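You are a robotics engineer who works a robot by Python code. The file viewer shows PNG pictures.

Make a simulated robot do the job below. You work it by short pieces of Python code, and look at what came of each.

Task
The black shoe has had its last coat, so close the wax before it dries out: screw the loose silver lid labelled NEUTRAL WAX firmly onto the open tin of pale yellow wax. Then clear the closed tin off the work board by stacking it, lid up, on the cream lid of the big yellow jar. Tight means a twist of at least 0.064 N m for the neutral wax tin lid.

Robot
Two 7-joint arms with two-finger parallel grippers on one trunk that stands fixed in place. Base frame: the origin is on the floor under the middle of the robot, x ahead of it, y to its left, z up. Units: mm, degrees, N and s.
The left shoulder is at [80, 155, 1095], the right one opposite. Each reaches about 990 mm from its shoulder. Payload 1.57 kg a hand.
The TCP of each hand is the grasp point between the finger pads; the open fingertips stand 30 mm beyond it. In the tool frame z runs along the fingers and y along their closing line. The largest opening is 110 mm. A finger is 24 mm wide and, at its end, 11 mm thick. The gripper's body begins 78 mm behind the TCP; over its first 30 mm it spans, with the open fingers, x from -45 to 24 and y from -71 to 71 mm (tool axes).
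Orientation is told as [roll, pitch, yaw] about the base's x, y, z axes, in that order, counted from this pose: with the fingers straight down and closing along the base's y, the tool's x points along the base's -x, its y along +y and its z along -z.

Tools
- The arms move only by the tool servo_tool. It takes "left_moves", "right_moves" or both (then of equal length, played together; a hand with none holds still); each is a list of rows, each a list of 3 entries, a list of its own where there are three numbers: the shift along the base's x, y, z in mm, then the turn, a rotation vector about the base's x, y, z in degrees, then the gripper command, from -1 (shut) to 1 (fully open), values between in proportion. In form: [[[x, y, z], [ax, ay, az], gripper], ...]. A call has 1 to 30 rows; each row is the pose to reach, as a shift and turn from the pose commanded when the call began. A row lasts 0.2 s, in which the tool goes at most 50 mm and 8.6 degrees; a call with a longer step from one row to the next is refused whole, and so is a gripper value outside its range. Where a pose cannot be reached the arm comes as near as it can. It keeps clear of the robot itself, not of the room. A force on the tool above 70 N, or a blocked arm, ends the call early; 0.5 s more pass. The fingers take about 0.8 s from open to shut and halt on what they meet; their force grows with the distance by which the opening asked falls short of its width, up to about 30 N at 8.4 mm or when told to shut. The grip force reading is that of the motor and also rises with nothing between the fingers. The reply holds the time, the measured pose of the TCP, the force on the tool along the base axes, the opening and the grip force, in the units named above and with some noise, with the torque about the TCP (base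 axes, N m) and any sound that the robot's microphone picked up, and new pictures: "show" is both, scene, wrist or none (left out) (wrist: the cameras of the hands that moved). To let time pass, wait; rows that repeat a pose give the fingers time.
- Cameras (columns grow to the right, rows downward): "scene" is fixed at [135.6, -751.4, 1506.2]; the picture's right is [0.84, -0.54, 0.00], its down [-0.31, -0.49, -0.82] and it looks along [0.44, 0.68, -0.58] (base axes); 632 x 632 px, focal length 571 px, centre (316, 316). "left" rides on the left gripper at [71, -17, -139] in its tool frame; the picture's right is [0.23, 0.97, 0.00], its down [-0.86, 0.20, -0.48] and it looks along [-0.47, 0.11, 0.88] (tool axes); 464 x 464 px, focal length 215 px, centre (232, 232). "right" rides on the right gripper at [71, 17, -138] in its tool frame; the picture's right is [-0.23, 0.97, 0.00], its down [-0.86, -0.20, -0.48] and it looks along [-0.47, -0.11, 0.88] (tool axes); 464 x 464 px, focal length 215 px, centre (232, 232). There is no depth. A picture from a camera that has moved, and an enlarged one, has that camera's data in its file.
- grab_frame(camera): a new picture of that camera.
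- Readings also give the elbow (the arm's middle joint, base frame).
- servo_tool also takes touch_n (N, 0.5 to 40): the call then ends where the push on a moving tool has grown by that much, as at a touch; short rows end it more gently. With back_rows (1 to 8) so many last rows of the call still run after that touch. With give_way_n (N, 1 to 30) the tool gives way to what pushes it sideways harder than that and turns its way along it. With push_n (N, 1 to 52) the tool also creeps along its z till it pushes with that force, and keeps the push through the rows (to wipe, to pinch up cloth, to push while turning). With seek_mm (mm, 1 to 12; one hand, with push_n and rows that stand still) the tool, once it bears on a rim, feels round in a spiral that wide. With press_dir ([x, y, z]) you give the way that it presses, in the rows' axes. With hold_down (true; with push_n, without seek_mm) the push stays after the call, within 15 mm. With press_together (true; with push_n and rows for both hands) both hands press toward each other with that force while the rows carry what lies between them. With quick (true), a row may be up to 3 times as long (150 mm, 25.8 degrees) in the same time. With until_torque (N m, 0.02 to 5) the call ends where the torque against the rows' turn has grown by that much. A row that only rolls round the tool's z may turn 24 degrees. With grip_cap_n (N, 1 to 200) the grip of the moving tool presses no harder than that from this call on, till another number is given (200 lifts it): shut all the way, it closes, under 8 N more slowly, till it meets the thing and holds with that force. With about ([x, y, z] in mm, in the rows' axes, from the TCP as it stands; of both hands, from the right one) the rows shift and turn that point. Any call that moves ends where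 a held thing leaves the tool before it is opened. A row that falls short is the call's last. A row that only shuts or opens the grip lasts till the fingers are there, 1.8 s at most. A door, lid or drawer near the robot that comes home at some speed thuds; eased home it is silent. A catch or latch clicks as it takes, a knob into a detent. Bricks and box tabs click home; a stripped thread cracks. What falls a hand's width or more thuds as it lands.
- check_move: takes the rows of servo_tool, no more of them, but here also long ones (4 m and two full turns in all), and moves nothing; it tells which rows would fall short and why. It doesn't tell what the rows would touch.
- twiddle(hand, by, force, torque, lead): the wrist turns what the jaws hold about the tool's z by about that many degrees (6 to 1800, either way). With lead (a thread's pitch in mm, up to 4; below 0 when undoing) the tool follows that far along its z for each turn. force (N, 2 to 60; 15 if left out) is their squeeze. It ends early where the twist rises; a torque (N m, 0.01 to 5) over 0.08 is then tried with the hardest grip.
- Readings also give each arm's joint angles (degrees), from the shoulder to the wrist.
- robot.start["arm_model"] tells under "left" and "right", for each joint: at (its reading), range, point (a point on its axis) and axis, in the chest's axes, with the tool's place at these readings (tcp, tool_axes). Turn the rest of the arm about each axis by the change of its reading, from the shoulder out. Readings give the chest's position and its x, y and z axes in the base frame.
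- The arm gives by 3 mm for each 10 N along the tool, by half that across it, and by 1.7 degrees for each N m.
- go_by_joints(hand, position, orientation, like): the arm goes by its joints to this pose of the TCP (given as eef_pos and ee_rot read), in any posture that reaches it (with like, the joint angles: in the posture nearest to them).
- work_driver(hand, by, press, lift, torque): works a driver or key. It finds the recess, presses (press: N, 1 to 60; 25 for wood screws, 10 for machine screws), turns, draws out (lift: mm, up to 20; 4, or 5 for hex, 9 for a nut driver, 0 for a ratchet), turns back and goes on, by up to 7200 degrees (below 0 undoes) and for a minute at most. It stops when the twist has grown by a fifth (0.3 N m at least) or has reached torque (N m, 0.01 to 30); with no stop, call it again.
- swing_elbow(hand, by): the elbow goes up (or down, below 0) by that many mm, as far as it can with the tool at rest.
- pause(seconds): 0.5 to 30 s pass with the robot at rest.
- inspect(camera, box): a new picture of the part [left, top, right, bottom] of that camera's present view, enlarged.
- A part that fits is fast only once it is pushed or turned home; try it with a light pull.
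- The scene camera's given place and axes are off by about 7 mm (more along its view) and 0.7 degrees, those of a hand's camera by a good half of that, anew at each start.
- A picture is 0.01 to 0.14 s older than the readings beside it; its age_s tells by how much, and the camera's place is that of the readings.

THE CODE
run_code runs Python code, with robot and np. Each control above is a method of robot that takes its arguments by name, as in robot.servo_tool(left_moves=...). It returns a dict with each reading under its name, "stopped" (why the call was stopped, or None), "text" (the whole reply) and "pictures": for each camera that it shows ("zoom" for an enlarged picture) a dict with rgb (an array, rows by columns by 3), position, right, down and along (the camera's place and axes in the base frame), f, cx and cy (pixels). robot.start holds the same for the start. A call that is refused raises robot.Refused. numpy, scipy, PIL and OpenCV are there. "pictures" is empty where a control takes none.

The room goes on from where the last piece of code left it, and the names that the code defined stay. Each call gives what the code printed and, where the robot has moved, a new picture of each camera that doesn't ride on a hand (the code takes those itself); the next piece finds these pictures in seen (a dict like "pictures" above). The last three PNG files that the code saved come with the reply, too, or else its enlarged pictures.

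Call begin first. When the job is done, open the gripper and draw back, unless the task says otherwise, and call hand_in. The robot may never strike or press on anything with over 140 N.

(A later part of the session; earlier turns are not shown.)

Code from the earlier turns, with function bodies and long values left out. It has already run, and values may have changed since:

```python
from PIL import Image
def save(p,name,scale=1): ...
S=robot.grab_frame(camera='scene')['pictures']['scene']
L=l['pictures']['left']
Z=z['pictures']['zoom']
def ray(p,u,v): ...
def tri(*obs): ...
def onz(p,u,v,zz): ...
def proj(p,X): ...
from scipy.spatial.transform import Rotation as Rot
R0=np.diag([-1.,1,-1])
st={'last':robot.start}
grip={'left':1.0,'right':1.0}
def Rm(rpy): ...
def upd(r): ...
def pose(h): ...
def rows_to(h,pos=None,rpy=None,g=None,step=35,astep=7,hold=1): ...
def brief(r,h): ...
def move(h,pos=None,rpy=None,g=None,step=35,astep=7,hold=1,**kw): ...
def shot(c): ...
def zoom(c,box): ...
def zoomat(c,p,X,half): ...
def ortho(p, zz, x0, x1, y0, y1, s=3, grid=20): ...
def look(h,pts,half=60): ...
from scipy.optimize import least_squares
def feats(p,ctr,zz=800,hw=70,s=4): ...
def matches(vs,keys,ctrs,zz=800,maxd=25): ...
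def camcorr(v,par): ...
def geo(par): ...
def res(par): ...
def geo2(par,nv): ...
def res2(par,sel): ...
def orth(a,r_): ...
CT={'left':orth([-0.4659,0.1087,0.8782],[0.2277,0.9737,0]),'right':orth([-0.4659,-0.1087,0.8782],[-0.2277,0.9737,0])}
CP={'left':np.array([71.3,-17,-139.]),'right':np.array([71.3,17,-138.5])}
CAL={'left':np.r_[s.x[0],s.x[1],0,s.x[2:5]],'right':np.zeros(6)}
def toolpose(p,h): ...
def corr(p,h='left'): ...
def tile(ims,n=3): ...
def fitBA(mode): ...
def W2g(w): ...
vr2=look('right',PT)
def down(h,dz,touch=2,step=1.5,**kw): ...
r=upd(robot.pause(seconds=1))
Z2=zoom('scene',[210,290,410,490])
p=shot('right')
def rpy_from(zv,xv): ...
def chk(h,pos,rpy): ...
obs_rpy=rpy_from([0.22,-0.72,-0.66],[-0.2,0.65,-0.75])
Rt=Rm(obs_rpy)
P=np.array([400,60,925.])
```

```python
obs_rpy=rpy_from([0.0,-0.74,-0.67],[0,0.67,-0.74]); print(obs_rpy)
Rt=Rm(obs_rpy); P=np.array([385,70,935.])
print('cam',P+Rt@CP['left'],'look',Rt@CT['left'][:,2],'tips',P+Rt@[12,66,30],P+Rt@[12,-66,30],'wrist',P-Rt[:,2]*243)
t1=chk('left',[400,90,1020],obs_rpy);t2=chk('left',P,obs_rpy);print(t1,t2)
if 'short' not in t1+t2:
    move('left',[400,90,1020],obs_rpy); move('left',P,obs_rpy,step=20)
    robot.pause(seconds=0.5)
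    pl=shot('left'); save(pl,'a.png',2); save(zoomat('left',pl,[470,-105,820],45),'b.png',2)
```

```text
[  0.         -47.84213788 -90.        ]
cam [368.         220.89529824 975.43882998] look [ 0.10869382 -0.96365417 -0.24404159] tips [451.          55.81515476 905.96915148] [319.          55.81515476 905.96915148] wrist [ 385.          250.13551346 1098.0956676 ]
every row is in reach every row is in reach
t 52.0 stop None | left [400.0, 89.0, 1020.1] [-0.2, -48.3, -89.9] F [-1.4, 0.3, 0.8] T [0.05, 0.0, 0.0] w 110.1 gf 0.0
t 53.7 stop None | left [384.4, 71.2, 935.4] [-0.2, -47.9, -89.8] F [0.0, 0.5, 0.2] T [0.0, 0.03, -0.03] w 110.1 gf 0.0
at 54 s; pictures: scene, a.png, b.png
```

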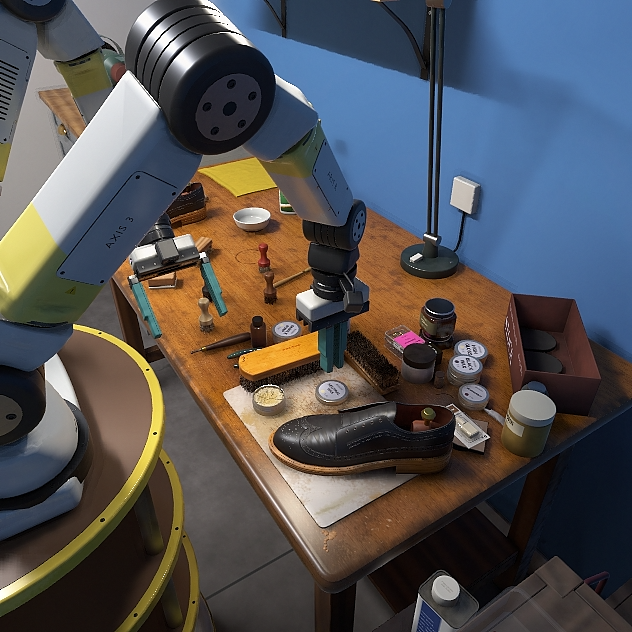

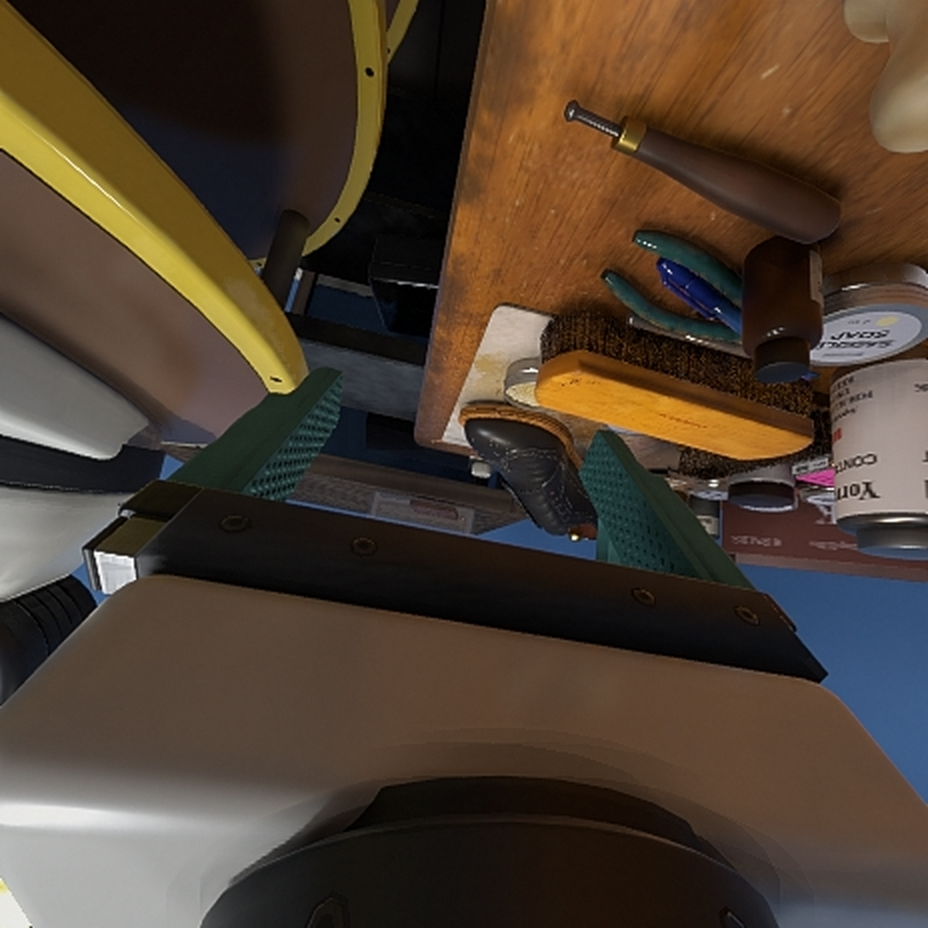

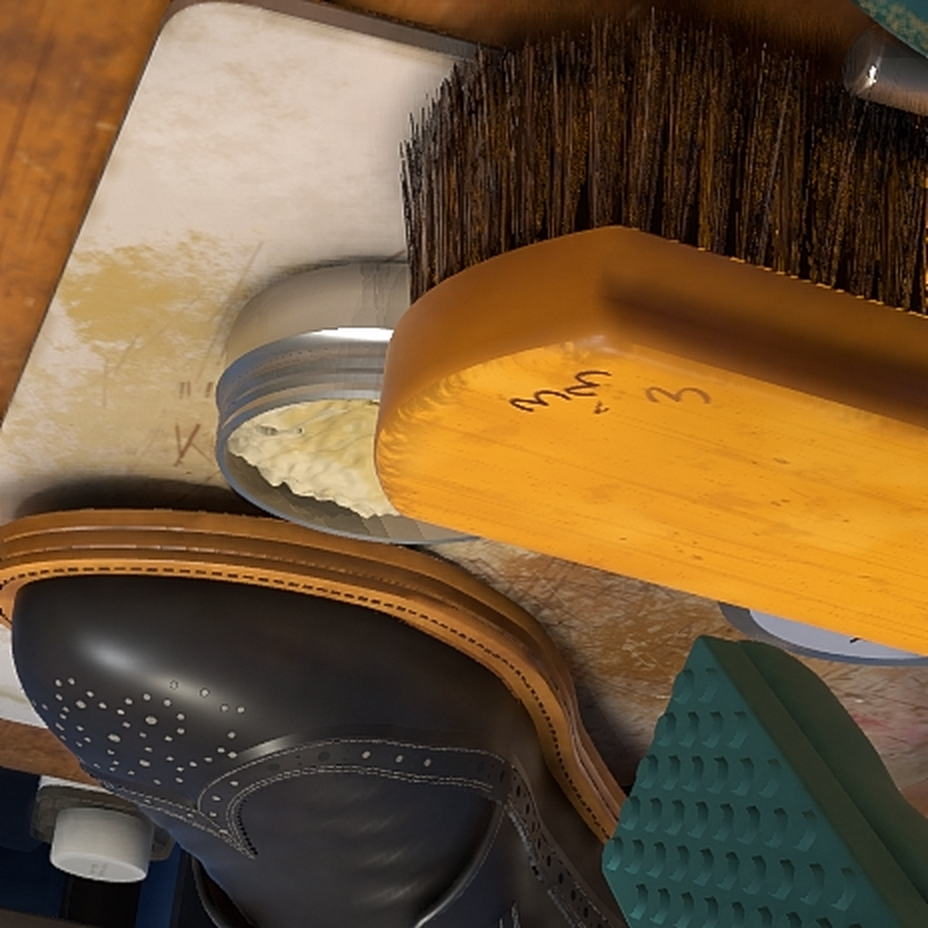

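```python
def mean_ft(h,n=1,sec=0.5):
    F=[];T=[]
    for i in range(n):
        r=upd(robot.pause(seconds=sec));F.append(r[h+'_mean force']);T.append(r[h+'_ft_torque'])
    return np.mean(F,0).round(2),np.mean(T,0).round(3)
move('right',[505,-137,870]); move('right',[505,-137,848],step=10); mean_ft('right')
r=down('right',25,touch=4,step=1); print(mean_ft('right'),pose('right')[0])
pb=shot('right'); zb=zoomat('right',pb,[505,-137,805],70); save(zb,'a.png',2)
zs=zoom('scene',[250,340,355,445]); save(zs,'b.png')
move('right',[505,-137,870]); move('right',[559.5,-129.5,870]); move('right',[559.5,-129.5,856],step=10); mean_ft('right')
r=down('right',20,touch=4,step=1); print(mean_ft('right'),pose('right')[0])
pc=shot('right'); zc=zoomat('right',pc,[559.5,-129.5,815],60); save(zc,'c.png',2)
move('right',[559.5,-129.5,900])
```

```text
t 55.1 stop None | right [505.1, -136.3, 870.4] [0.0, 0.0, 90.2] F [-0.4, -0.5, 0.8] T [0.02, 0.03, -0.03] w 10.1 gf 0.1
t 56.2 stop None | right [506.4, -137.6, 847.9] [0.1, 0.0, 90.3] F [0.5, 0.3, -0.2] T [-0.02, 0.02, 0.01] w 10.1 gf 0.0
t 60.5 stop stopped in row 16 (right hand): the force on the tool changed by as much as was asked; the commanded pose now lies on the row's line, as far along as the tool got | right [506.5, -137.3, 835.2] [0.1, 0.0, 90.2] F [0.0, 0.0, 0.1] T [-0.01, -0.02, 0.01] w 10.1 gf 0.1
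(array([ 0.23, -0.66,  0.59]), array([-0.01, -0.01,  0.03])) [ 506.6 -137.1  835.1]
t 61.8 stop None | right [504.6, -138.2, 869.0] [0.1, 0.0, 90.2] F [-0.2, -0.1, 0.6] T [-0.02, 0.04, -0.01] w 10.1 gf 0.1
t 62.7 stop None | right [559.2, -128.1, 870.1] [0.2, 0.0, 90.2] F [0.1, 0.1, 0.5] T [-0.02, -0.01, 0.02] w 10.1 gf 0.1
t 63.4 stop None | right [558.7, -129.9, 855.8] [0.1, 0.0, 90.3] F [0.0, -0.8, 0.1] T [0.0, 0.05, -0.03] w 10.1 gf 0.1
t 67.0 stop stopped in row 13 (right hand): the force on the tool changed by as much as was asked; the commanded pose now lies on the row's line, as far along as the tool got | right [558.2, -130.6, 845.0] [0.1, 0.0, 90.2] F [0.3, -0.4, 0.4] T [0.02, -0.02, -0.01] w 10.1 gf 0.0
(array([-0.08,  0.07, -0.36]), array([ 0.  , -0.04,  0.  ])) [ 558.3 -130.6  845.1]
t 68.6 stop None | right [560.2, -128.1, 901.8] [0.1, 0.0, 90.2] F [0.1, 0.9, 0.6] T [0.03, -0.03, 0.0] w 10.1 gf 0.1
at 69 s; pictures: scene, a.png, b.png, c.png
```

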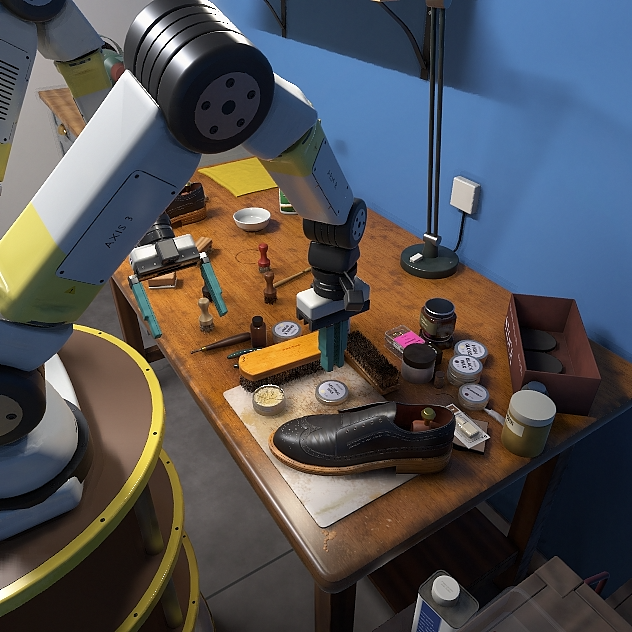

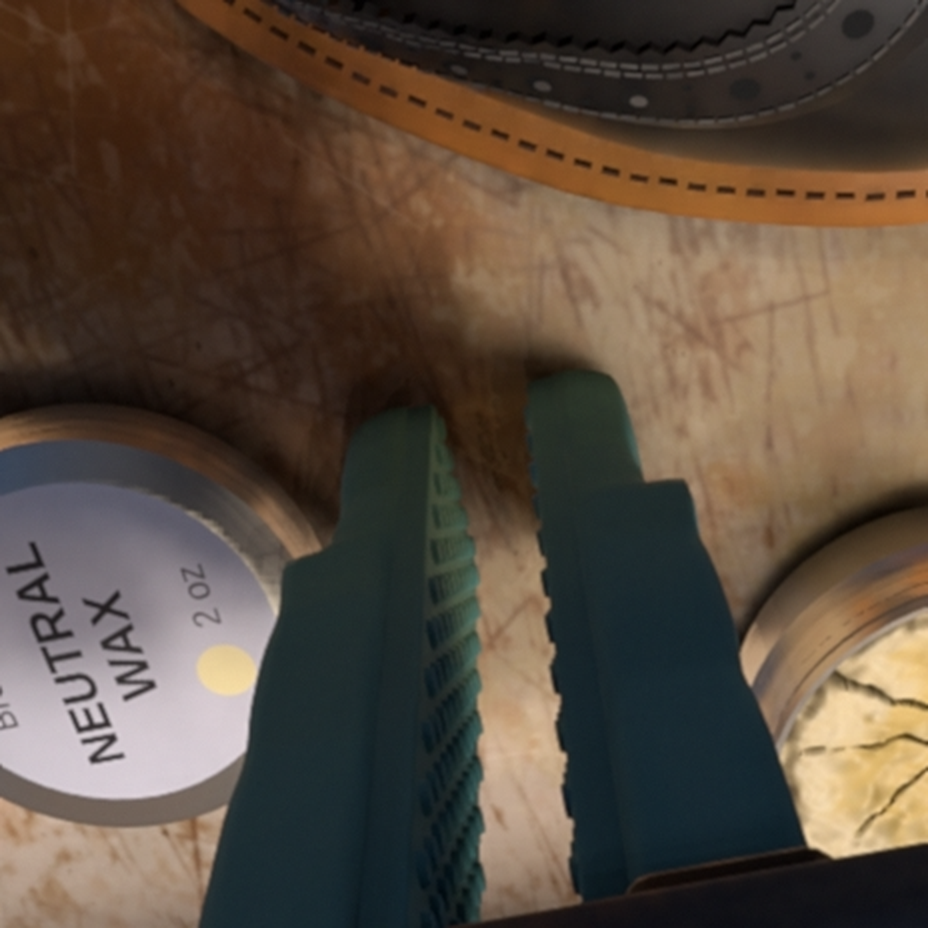

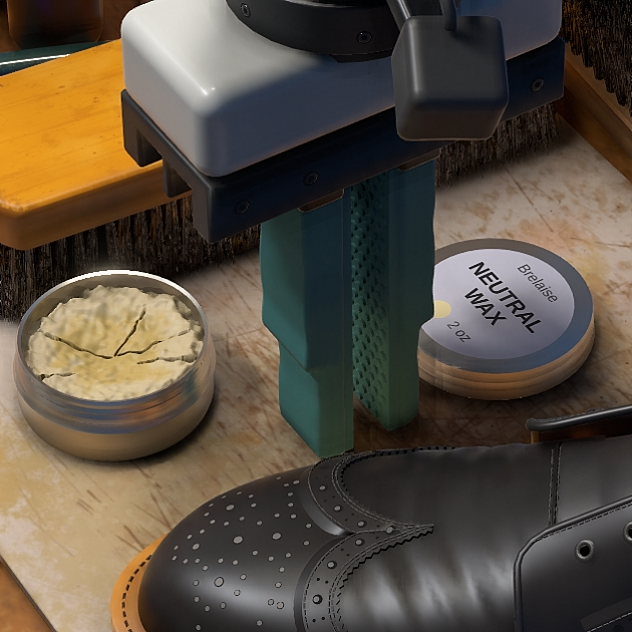

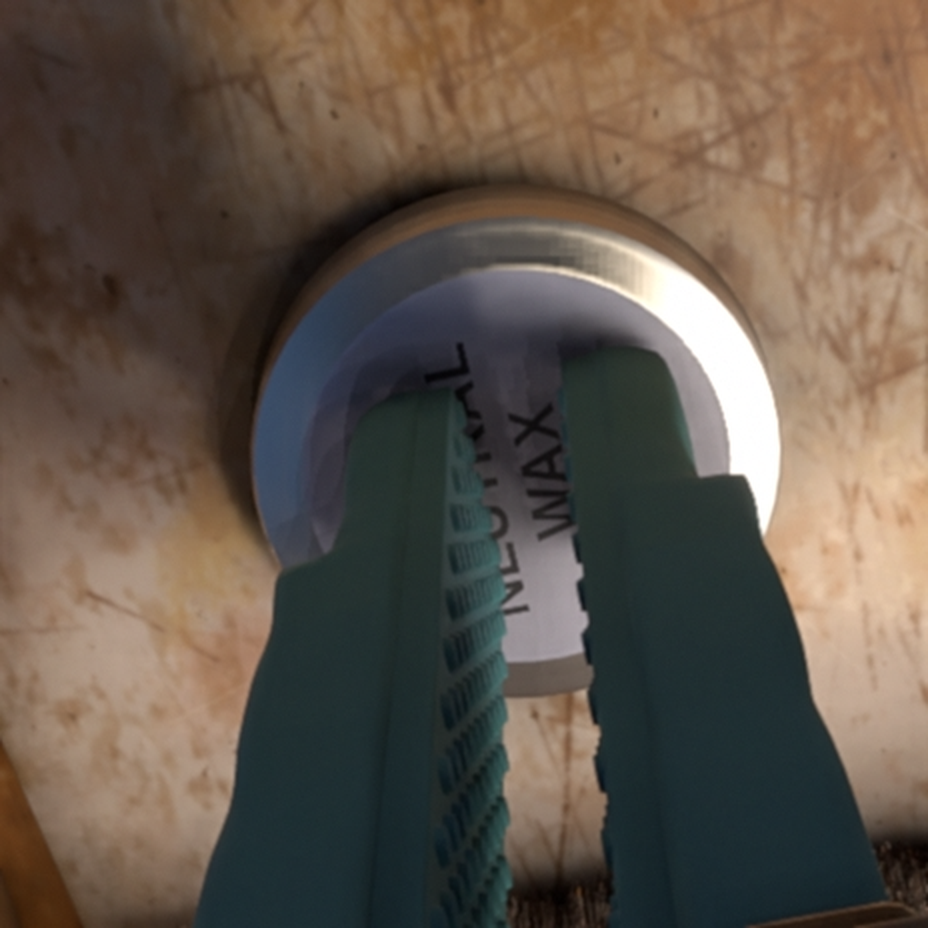

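```python
PT={'tin':[455,-95,825],'lid':[560,-129,815]}
rv=[]
move('right',[500,-115,930],[0,0,90],g=W2g(84)); rv.append(look('right',PT,half=70))
move('right',[490,-115,925],[0,0,0],astep=8); rv.append(look('right',PT,half=70))
move('right',[490,-125,925],[0,0,90],astep=8);
move('right',[490,-115,925],[0,0,170],astep=8); rv.append(look('right',PT,half=70))
move('right',[455,-100,905],[0,0,90],astep=8); rv.append(look('right',PT,half=70))
print(st['last']['text'])
Image.fromarray(tile([ortho(v['tin'],829,415,495,-135,-55,6,10) for v in rv],2)).save('a.png')
Image.fromarray(tile([ortho(v['lid'],815,520,600,-170,-90,6,10) for v in rv],2)).save('b.png')
```

```text
t 69.6 stop None | right [500.0, -115.6, 927.6] [-0.1, 0.2, 89.9] F [-0.8, -0.3, 0.2] T [0.01, 0.01, 0.0] w 84.1 gf 0.1
t 73.0 stop None | right [489.4, -115.0, 926.2] [-0.1, -0.3, 0.0] F [-0.2, -0.9, 0.2] T [0.03, 0.02, 0.02] w 84.1 gf 0.1
t 76.4 stop None | right [489.7, -125.1, 924.6] [0.3, 0.1, 90.3] F [-0.5, 0.8, 1.1] T [-0.02, 0.03, 0.0] w 84.1 gf 0.1
t 79.1 stop None | right [491.7, -115.8, 924.5] [0.0, -0.2, 169.7] F [-0.2, -0.6, -0.2] T [0.01, 0.0, 0.01] w 84.1 gf 0.1
t 82.2 stop None | right [453.8, -97.3, 904.6] [0.0, 0.2, 90.1] F [0.2, -0.4, -0.6] T [-0.03, 0.0, 0.02] w 84.1 gf 0.1
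t: 82.7
left_eef_pos: [384.6, 71.3, 935.6]
left_ee_rot: [-0.1, -47.9, -89.9]
left_force: [-0.6, -0.6, 0.7]
left_mean force: [-0.01, -0.28, -0.1]
left_ft_torque: [0.01, 0.01, -0.01]
left_gripper_width: 110.1
left_grip_force: 0.1
left_joint angles: [4.1, 23.6, -14.8, 142.0, 61.4, 50.1, -163.7]
left_elbow: [270.0, 231.1, 1433.0]
right_eef_pos: [454.7, -99.0, 905.8]
right_ee_rot: [0.0, 0.2, 90.1]
right_force: [-0.7, 0.3, 0.3]
right_mean force: [-0.51, 0.16, 0.63]
right_ft_torque: [0.01, -0.01, 0.0]
right_gripper_width: 84.1
right_grip_force: 0.1
right_joint angles: [6.6, 24.9, 18.9, 131.0, -34.0, 31.5, -49.2]
right_elbow: [279.1, -219.9, 1428.3]
chest position: [82.5, 0.3, 1095.0]
chest axes: [[1.0, 0.0, -0.0029], [0.0, 1.0, -0.0002], [0.0029, 0.0002, 1.0]]
at 83 s; pictures: scene, a.png, b.png
```

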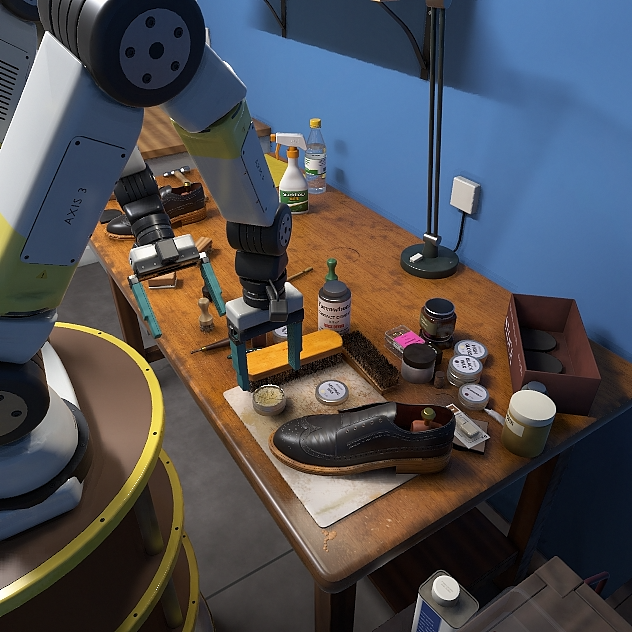

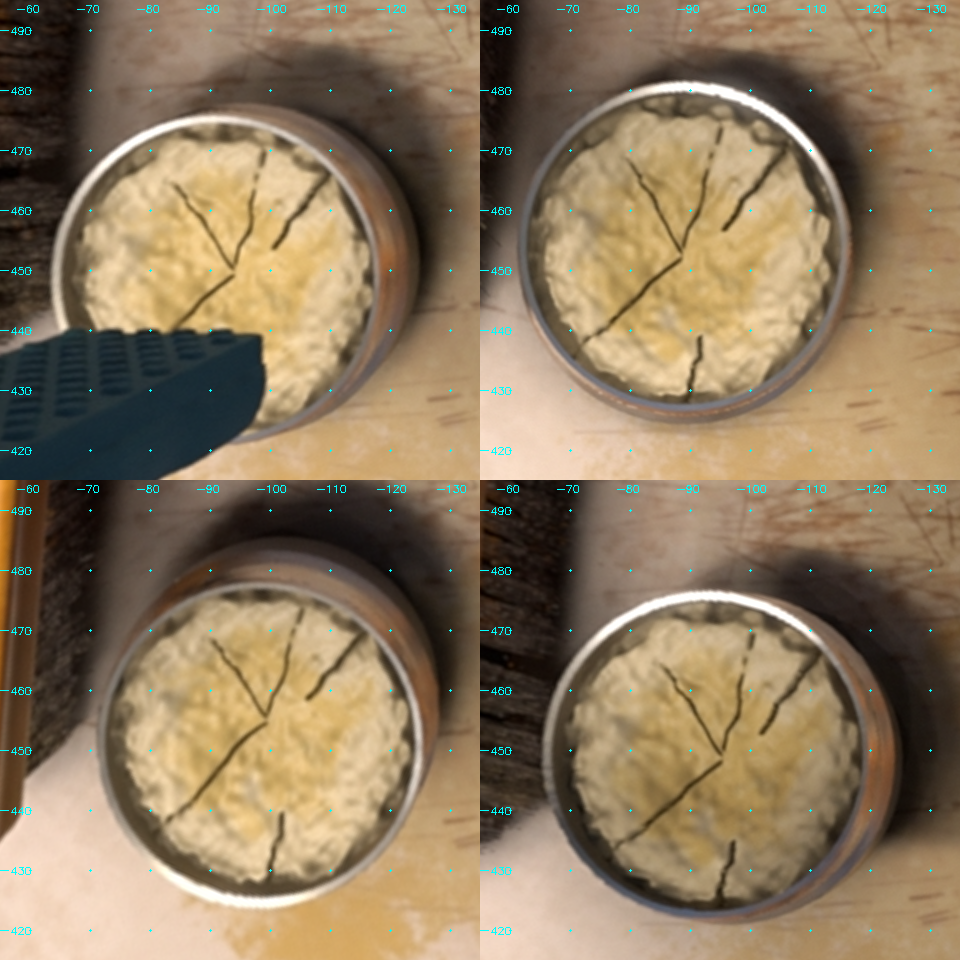

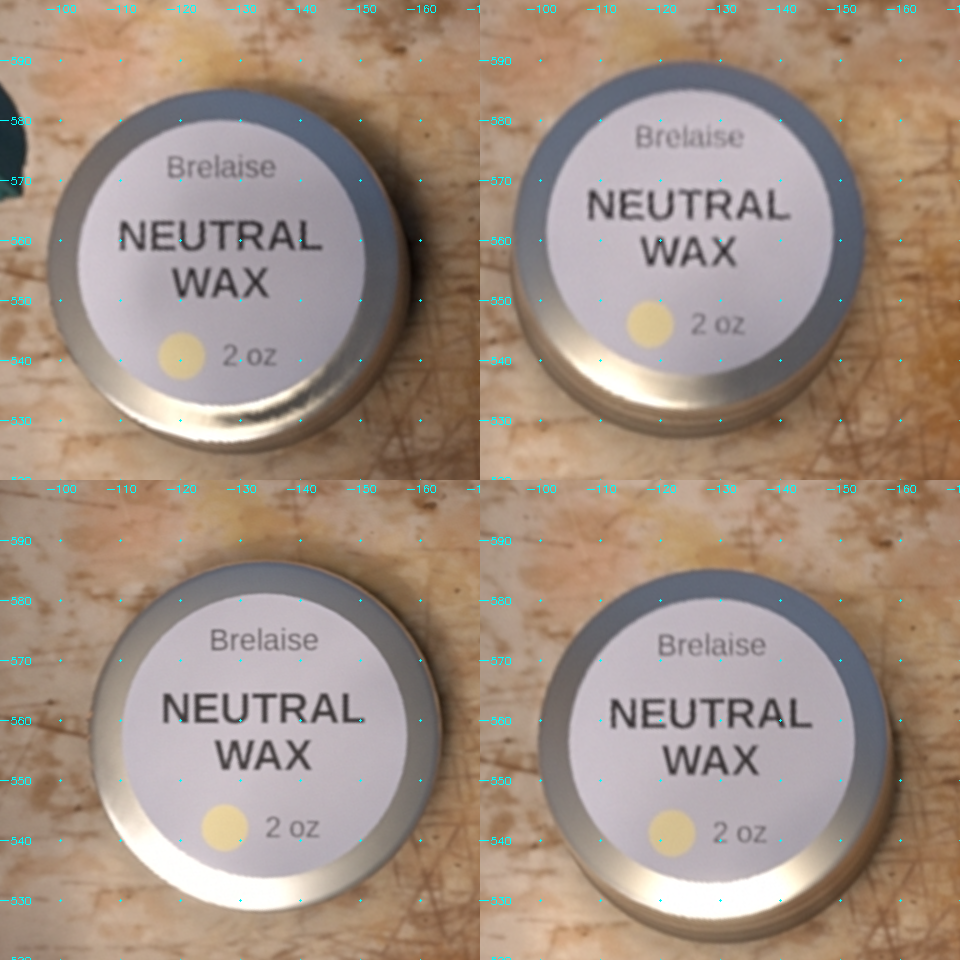

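```python
Mr=matches(rv,['tin','lid'],PT,zz=805)
Ir=np.array([m[0] for m in Mr]);Jr=np.array([m[1] for m in Mr]);DAr=np.array([m[2] for m in Mr]);DBr=np.array([m[3] for m in Mr])
def planeres(par,selr,mode='pic',zz=805):
    O=[];RR=[]
    for v in rv:
        pp,Rp=toolpose(v['full'],'right'); pr,Rr=v['pose']
        if mode=='pic': p,Rt,D=pp,Rp,np.eye(3)
        elif mode=='read': p,Rt,D=pr,Rr,Rr@Rp.T
        O.append(p+Rt@(CP['right']+par[:3]));RR.append(Rt@Rot.from_rotvec(par[3:6],degrees=True).as_matrix()@Rt.T@D)
    O=np.array(O);RR=np.array(RR);i=Ir[selr];j=Jr[selr]
    a=np.einsum('nij,nj->ni',RR[i],DAr[selr]);b=np.einsum('nij,nj->ni',RR[j],DBr[selr])
    A=O[i]+a*((zz-O[i][:,2])/a[:,2])[:,None];B=O[j]+b*((zz-O[j][:,2])/b[:,2])[:,None]
    return (A-B)[:,:2]
allr=np.ones(len(Ir),bool);E=planeres(np.zeros(6),allr);selr=np.zeros(len(Ir),bool)
for i in range(4):
    for j in range(i+1,4):
        k=(Ir==i)&(Jr==j); m=np.median(E[k],0); selr|=k&(np.linalg.norm(E-m,axis=1)<1.2); print(i,j,k.sum(),m.round(2))
fits={}
for mode in('pic','read'):
    s_=least_squares(lambda q:np.r_[planeres(q,selr,mode).ravel()*0.1,q[:3]/4,q[3:]/0.4],np.zeros(6),loss='soft_l1')
    fits[mode]=s_.x;print(mode,s_.x.round(2),np.sqrt(np.mean(s_.fun[:-6]**2))*10)
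for v in rv:
    pp,Rp=toolpose(v['full'],'right'); pr,Rr=v['pose']
    print((pp-pr).round(2),Rot.from_matrix(Rp@Rr.T).as_rotvec(degrees=True).round(2))
CAL['right']=fits['pic']
Image.fromarray(tile([ortho(corr(v['tin'],'right'),829,415,495,-135,-55,6,10) for v in rv],2)).save('a.png')
Image.fromarray(tile([ortho(corr(v['lid'],'right'),815,520,600,-170,-90,6,10) for v in rv],2)).save('b.png')
```

```text
0 1 1533 [-5.22 -2.25]
0 2 1404 [-1.78  6.91]
0 3 1682 [-0.46  1.58]
1 2 1540 [3.31 9.14]
1 3 1503 [4.68 3.84]
2 3 1468 [ 1.33 -5.31]
pic [ 3.05 -6.58  5.4  -0.01 -0.57 -1.45] 0.5902172820029016
read [ 2.26 -5.29  1.35 -0.05 -0.35  0.08] 0.6426081361050993
[ 0.25 -0.07  3.39] [ 0.19 -0.05 -0.01]
[-0.43  0.41  1.35] [-0.05  0.07  0.05]
[-1.11  0.76  0.42] [ 0.05  0.09 -0.02]
[ 0.43 -0.55  0.69] [ 0.09 -0.08 -0.05]
at 83 s; pictures: a.png, b.png
```

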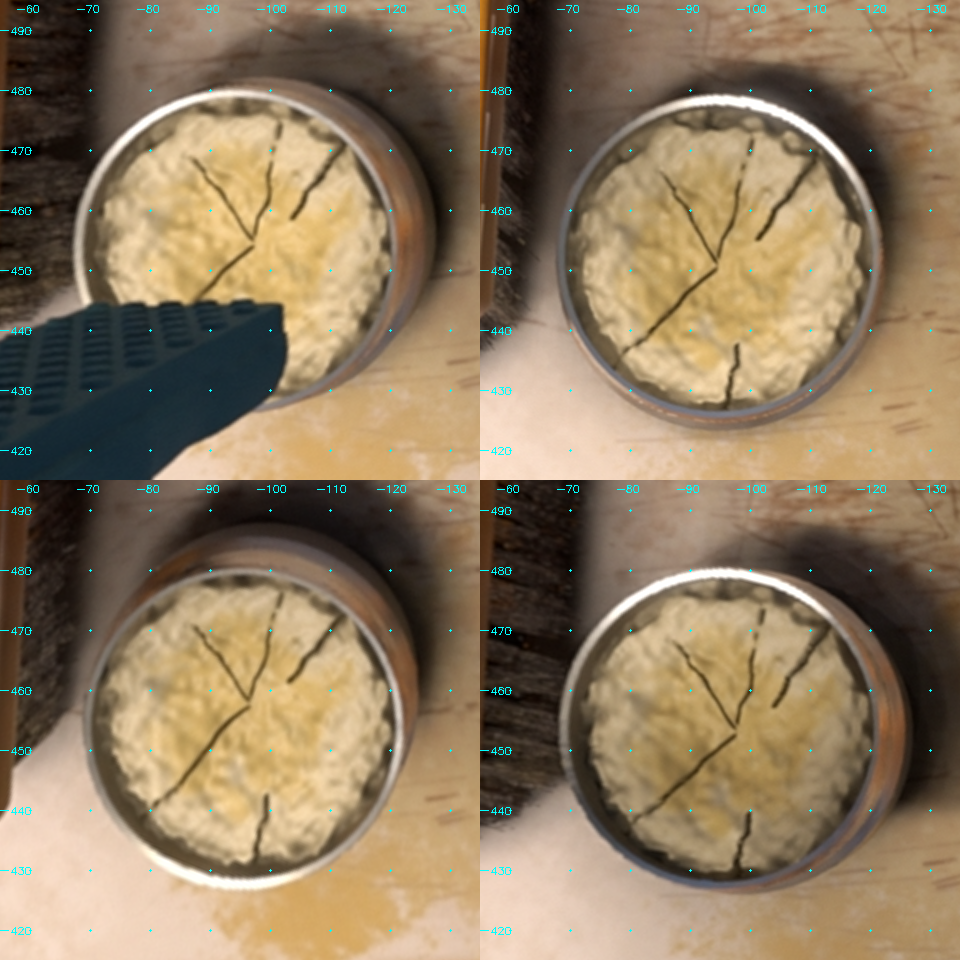

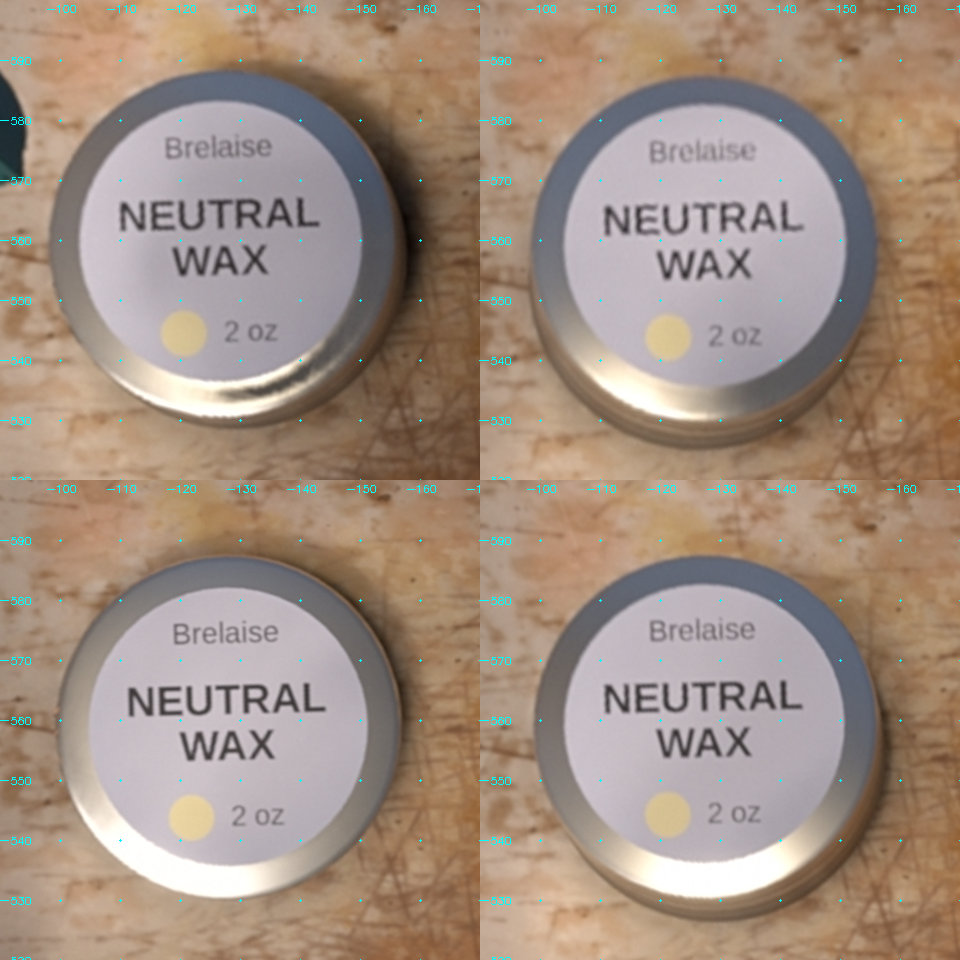

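```python
CAL['right']=fits['read']
def rel(h,d=(0,0,0),rv=(0,0,0),g=None,n=None,hold=1,**kw):
    d=np.array(d,float);rv=np.array(rv,float)
    if n is None: n=int(max(1,np.ceil(np.linalg.norm(d)/15),np.ceil(np.linalg.norm(rv)/8)))
    if g is not None: grip[h]=g
    rows=[[(d*(i+1)/n).tolist(),(rv*(i+1)/n).tolist(),grip[h]] for i in range(n)]
    r=upd(robot.servo_tool(**{h+'_moves':rows+[rows[-1]]*hold},**kw)); brief(r,h); return r
# picture of the hand camera, rectified in the tool's own frame (no dependence on pose noise)
def toolcam(p,h='right'):
    par=CAL[h];A=Rot.from_rotvec(par[3:6],degrees=True).as_matrix()@CT[h]
    q=dict(p);q['position']=R0@(CP[h]+par[:3])
    q['right'],q['down'],q['along']=(R0@A).T
    return q   # frame: as if TCP at origin, fingers down, yaw 0
HB=[140,110,340,310]
def handview(dz,half=45,s=8): 
    zp=zoom('right',HB); return ortho(toolcam(zp),dz,-half,half,-half,half,s,10),zp
move('right',[453,-95,875],[0,0,90],g=W2g(78),step=15); mean_ft('right')
im,zp=handview(829-pose('right')[0][2]); Image.fromarray(im).save('a.png'); save(zp,'b.png',2)
```

```text
t 83.9 stop None | right [452.3, -96.4, 875.0] [0.1, 0.1, 90.0] F [-0.2, 0.1, 0.4] T [0.01, -0.03, 0.03] w 77.9 gf 0.0
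at 84 s; pictures: scene, a.png, b.png
```

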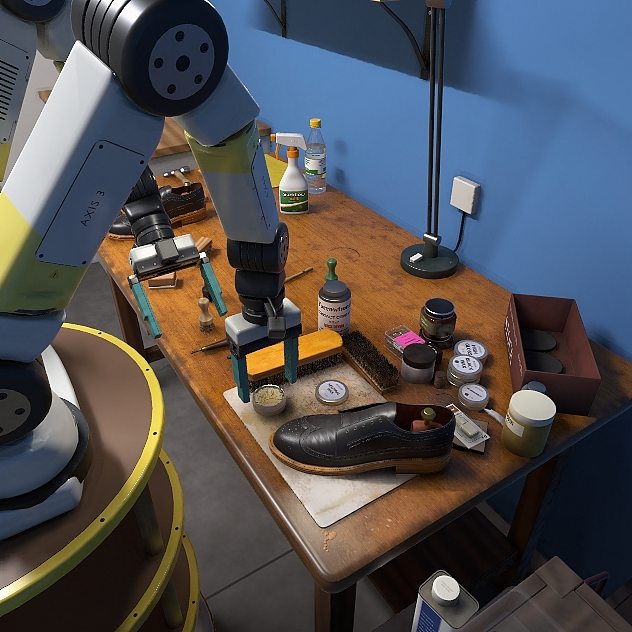

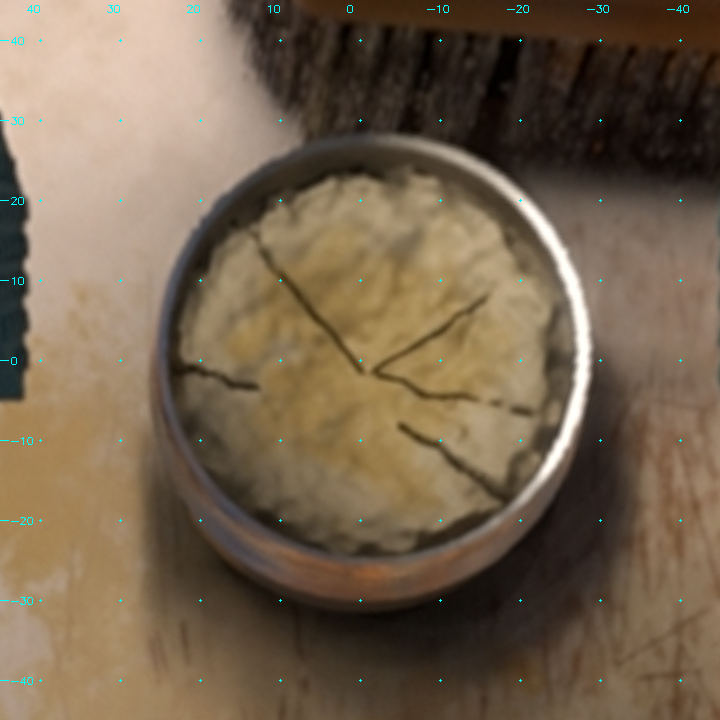

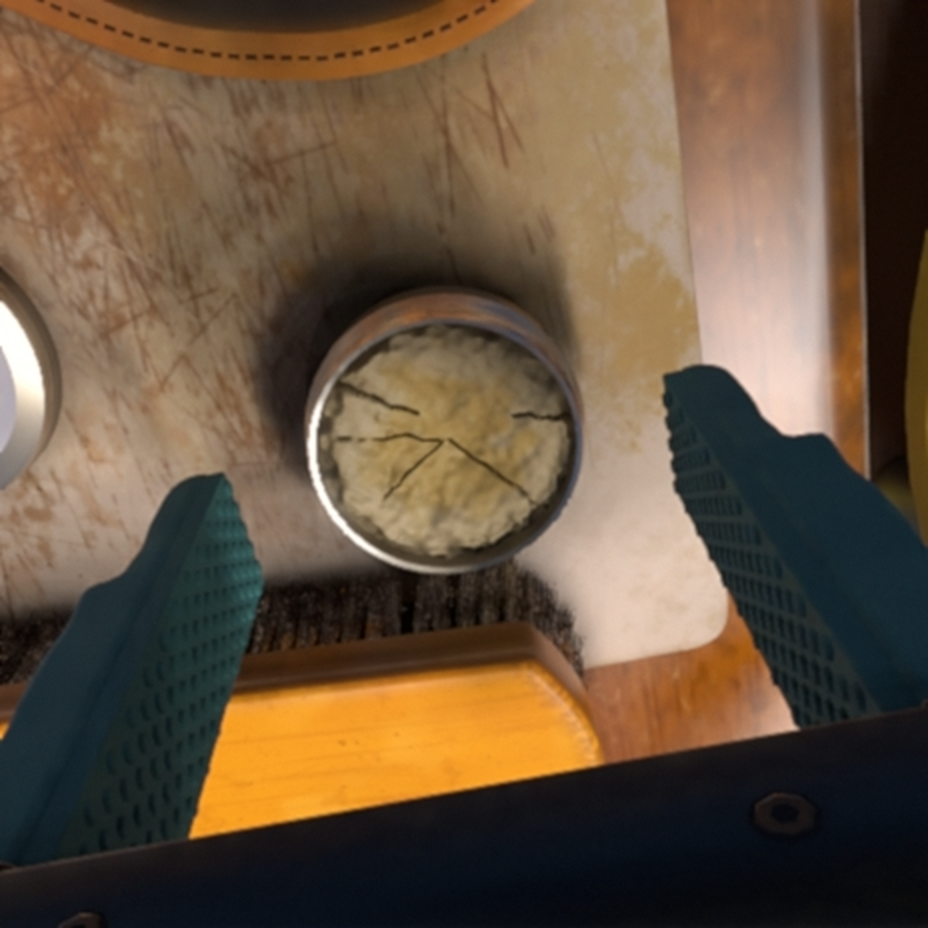

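```python
rel('right',[1.5,1.2,-20]); r=down('right',17,touch=4,step=4)
r=rel('right',g=-1,hold=2,grip_cap_n=14); mean_ft('right')
im,zp=handview(829-pose('right')[0][2]); Image.fromarray(im).save('a.png'); save(zp,'b.png',2)
pl=shot('left'); save(zoomat('left',pl,[450,-105,825],40),'c.png',2)
```

```text
t 85.1 stop None | right [454.0, -94.7, 855.5] [0.1, 0.2, 90.1] F [0.7, 0.0, -0.5] T [-0.04, 0.0, -0.01] w 77.9 gf 0.0
t 86.6 stop None | right [453.3, -92.7, 836.8] [0.1, 0.1, 90.0] F [0.1, 0.9, 1.4] T [-0.02, 0.01, 0.01] w 77.9 gf 0.1
t 88.8 stop None | right [453.6, -93.2, 837.2] [0.0, -0.1, 90.0] F [1.0, 0.4, 1.8] T [0.01, 0.06, 0.0] w 55.2 gf 11.5
at 89 s; pictures: scene, a.png, b.png, c.png
```

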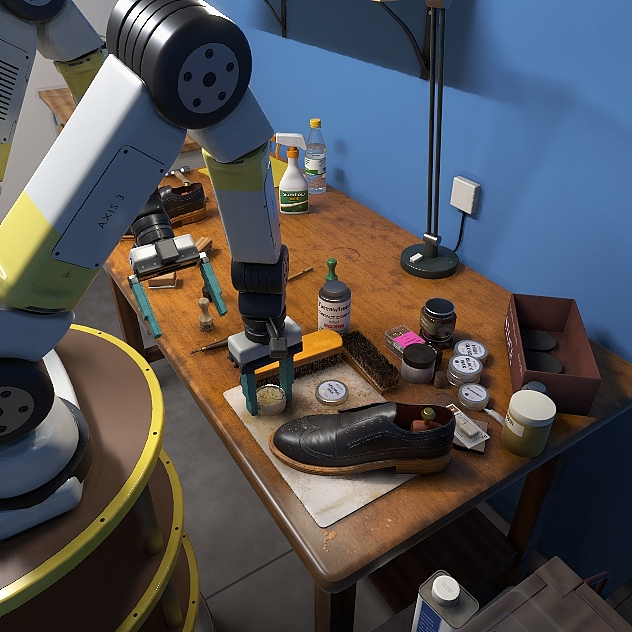

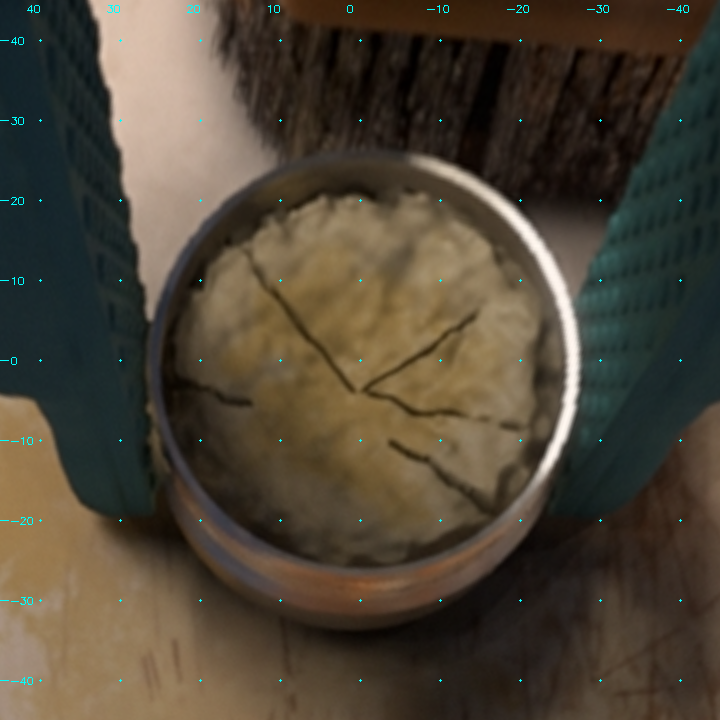

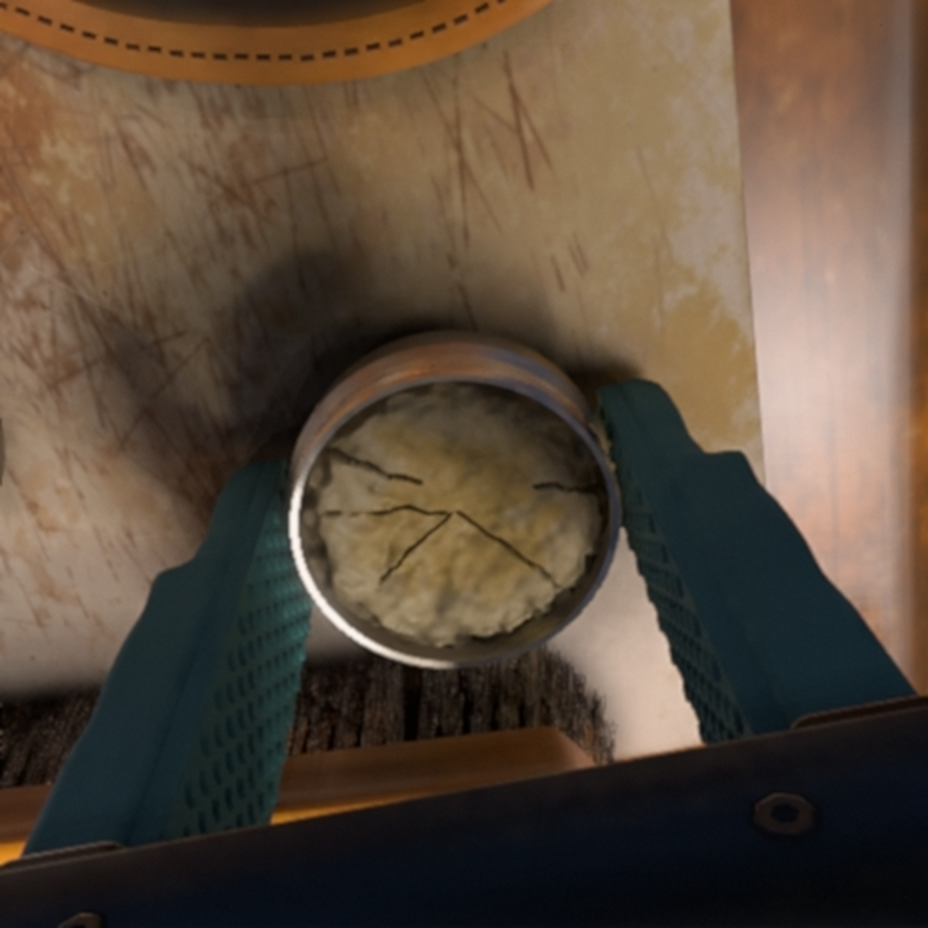

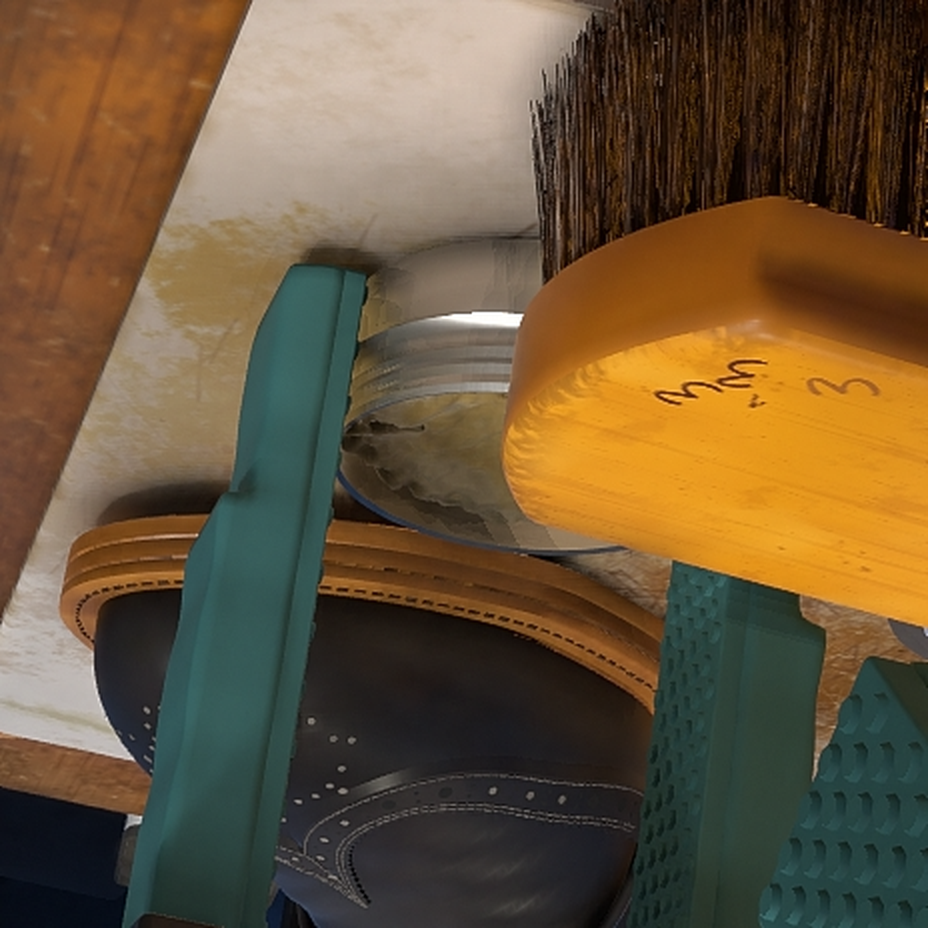

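```python
rel('right',[0,0,7]); print(mean_ft('right',2))
rel('right',[-16,-18,0],n=3); mean_ft('right')
r=down('right',11,touch=3,step=1); print(mean_ft('right'))
rel('right',g=W2g(68),hold=2)
im,zp=handview(829-pose('right')[0][2]); Image.fromarray(im).save('a.png')
P_tin=pose('right')[0]; print(P_tin)
rel('right',[0,0,60]); mean_ft('right')
p=shot('right'); zp=zoom('right',[120,60,360,300])
Image.fromarray(ortho(corr(zp,'right'),829,380,500,-180,-40,6,10)).save('b.png')
pl=shot('left'); save(zoomat('left',pl,[438,-112,825],40),'c.png',2)
```

```text
t 90.0 stop None | right [455.2, -95.0, 845.5] [-0.1, 0.0, 90.0] F [-0.4, -0.1, -0.9] T [-0.01, 0.01, 0.0] w 55.2 gf 11.3
(array([-0.31,  0.24, -0.16]), array([ 0.01, -0.01, -0.01]))
t 92.0 stop None | right [438.8, -112.0, 844.6] [-0.1, -0.1, 90.0] F [0.3, 0.6, 0.0] T [0.07, 0.0, 0.01] w 55.2 gf 12.0
t 94.8 stop stopped in row 9 (right hand): the force on the tool changed by as much as was asked; the commanded pose now lies on the row's line, as far along as the tool got | right [437.6, -112.5, 837.9] [-0.1, -0.1, 90.0] F [0.0, 0.1, -1.1] T [-0.01, 0.0, -0.05] w 55.2 gf 11.7
(array([ 0.09,  0.32, -0.37]), array([ 0.02,  0.02, -0.02]))
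t 96.3 stop None | right [438.1, -112.4, 838.0] [0.0, -0.1, 90.1] F [0.0, -0.3, -0.2] T [0.0, -0.01, 0.03] w 68.4 gf 0.1
[ 438.1 -112.4  838. ]
t 97.6 stop None | right [438.4, -112.3, 898.7] [0.0, -0.1, 90.1] F [-0.3, -0.3, -0.5] T [-0.01, 0.0, 0.02] w 68.4 gf 0.0
at 98 s; pictures: scene, a.png, b.png, c.png
```

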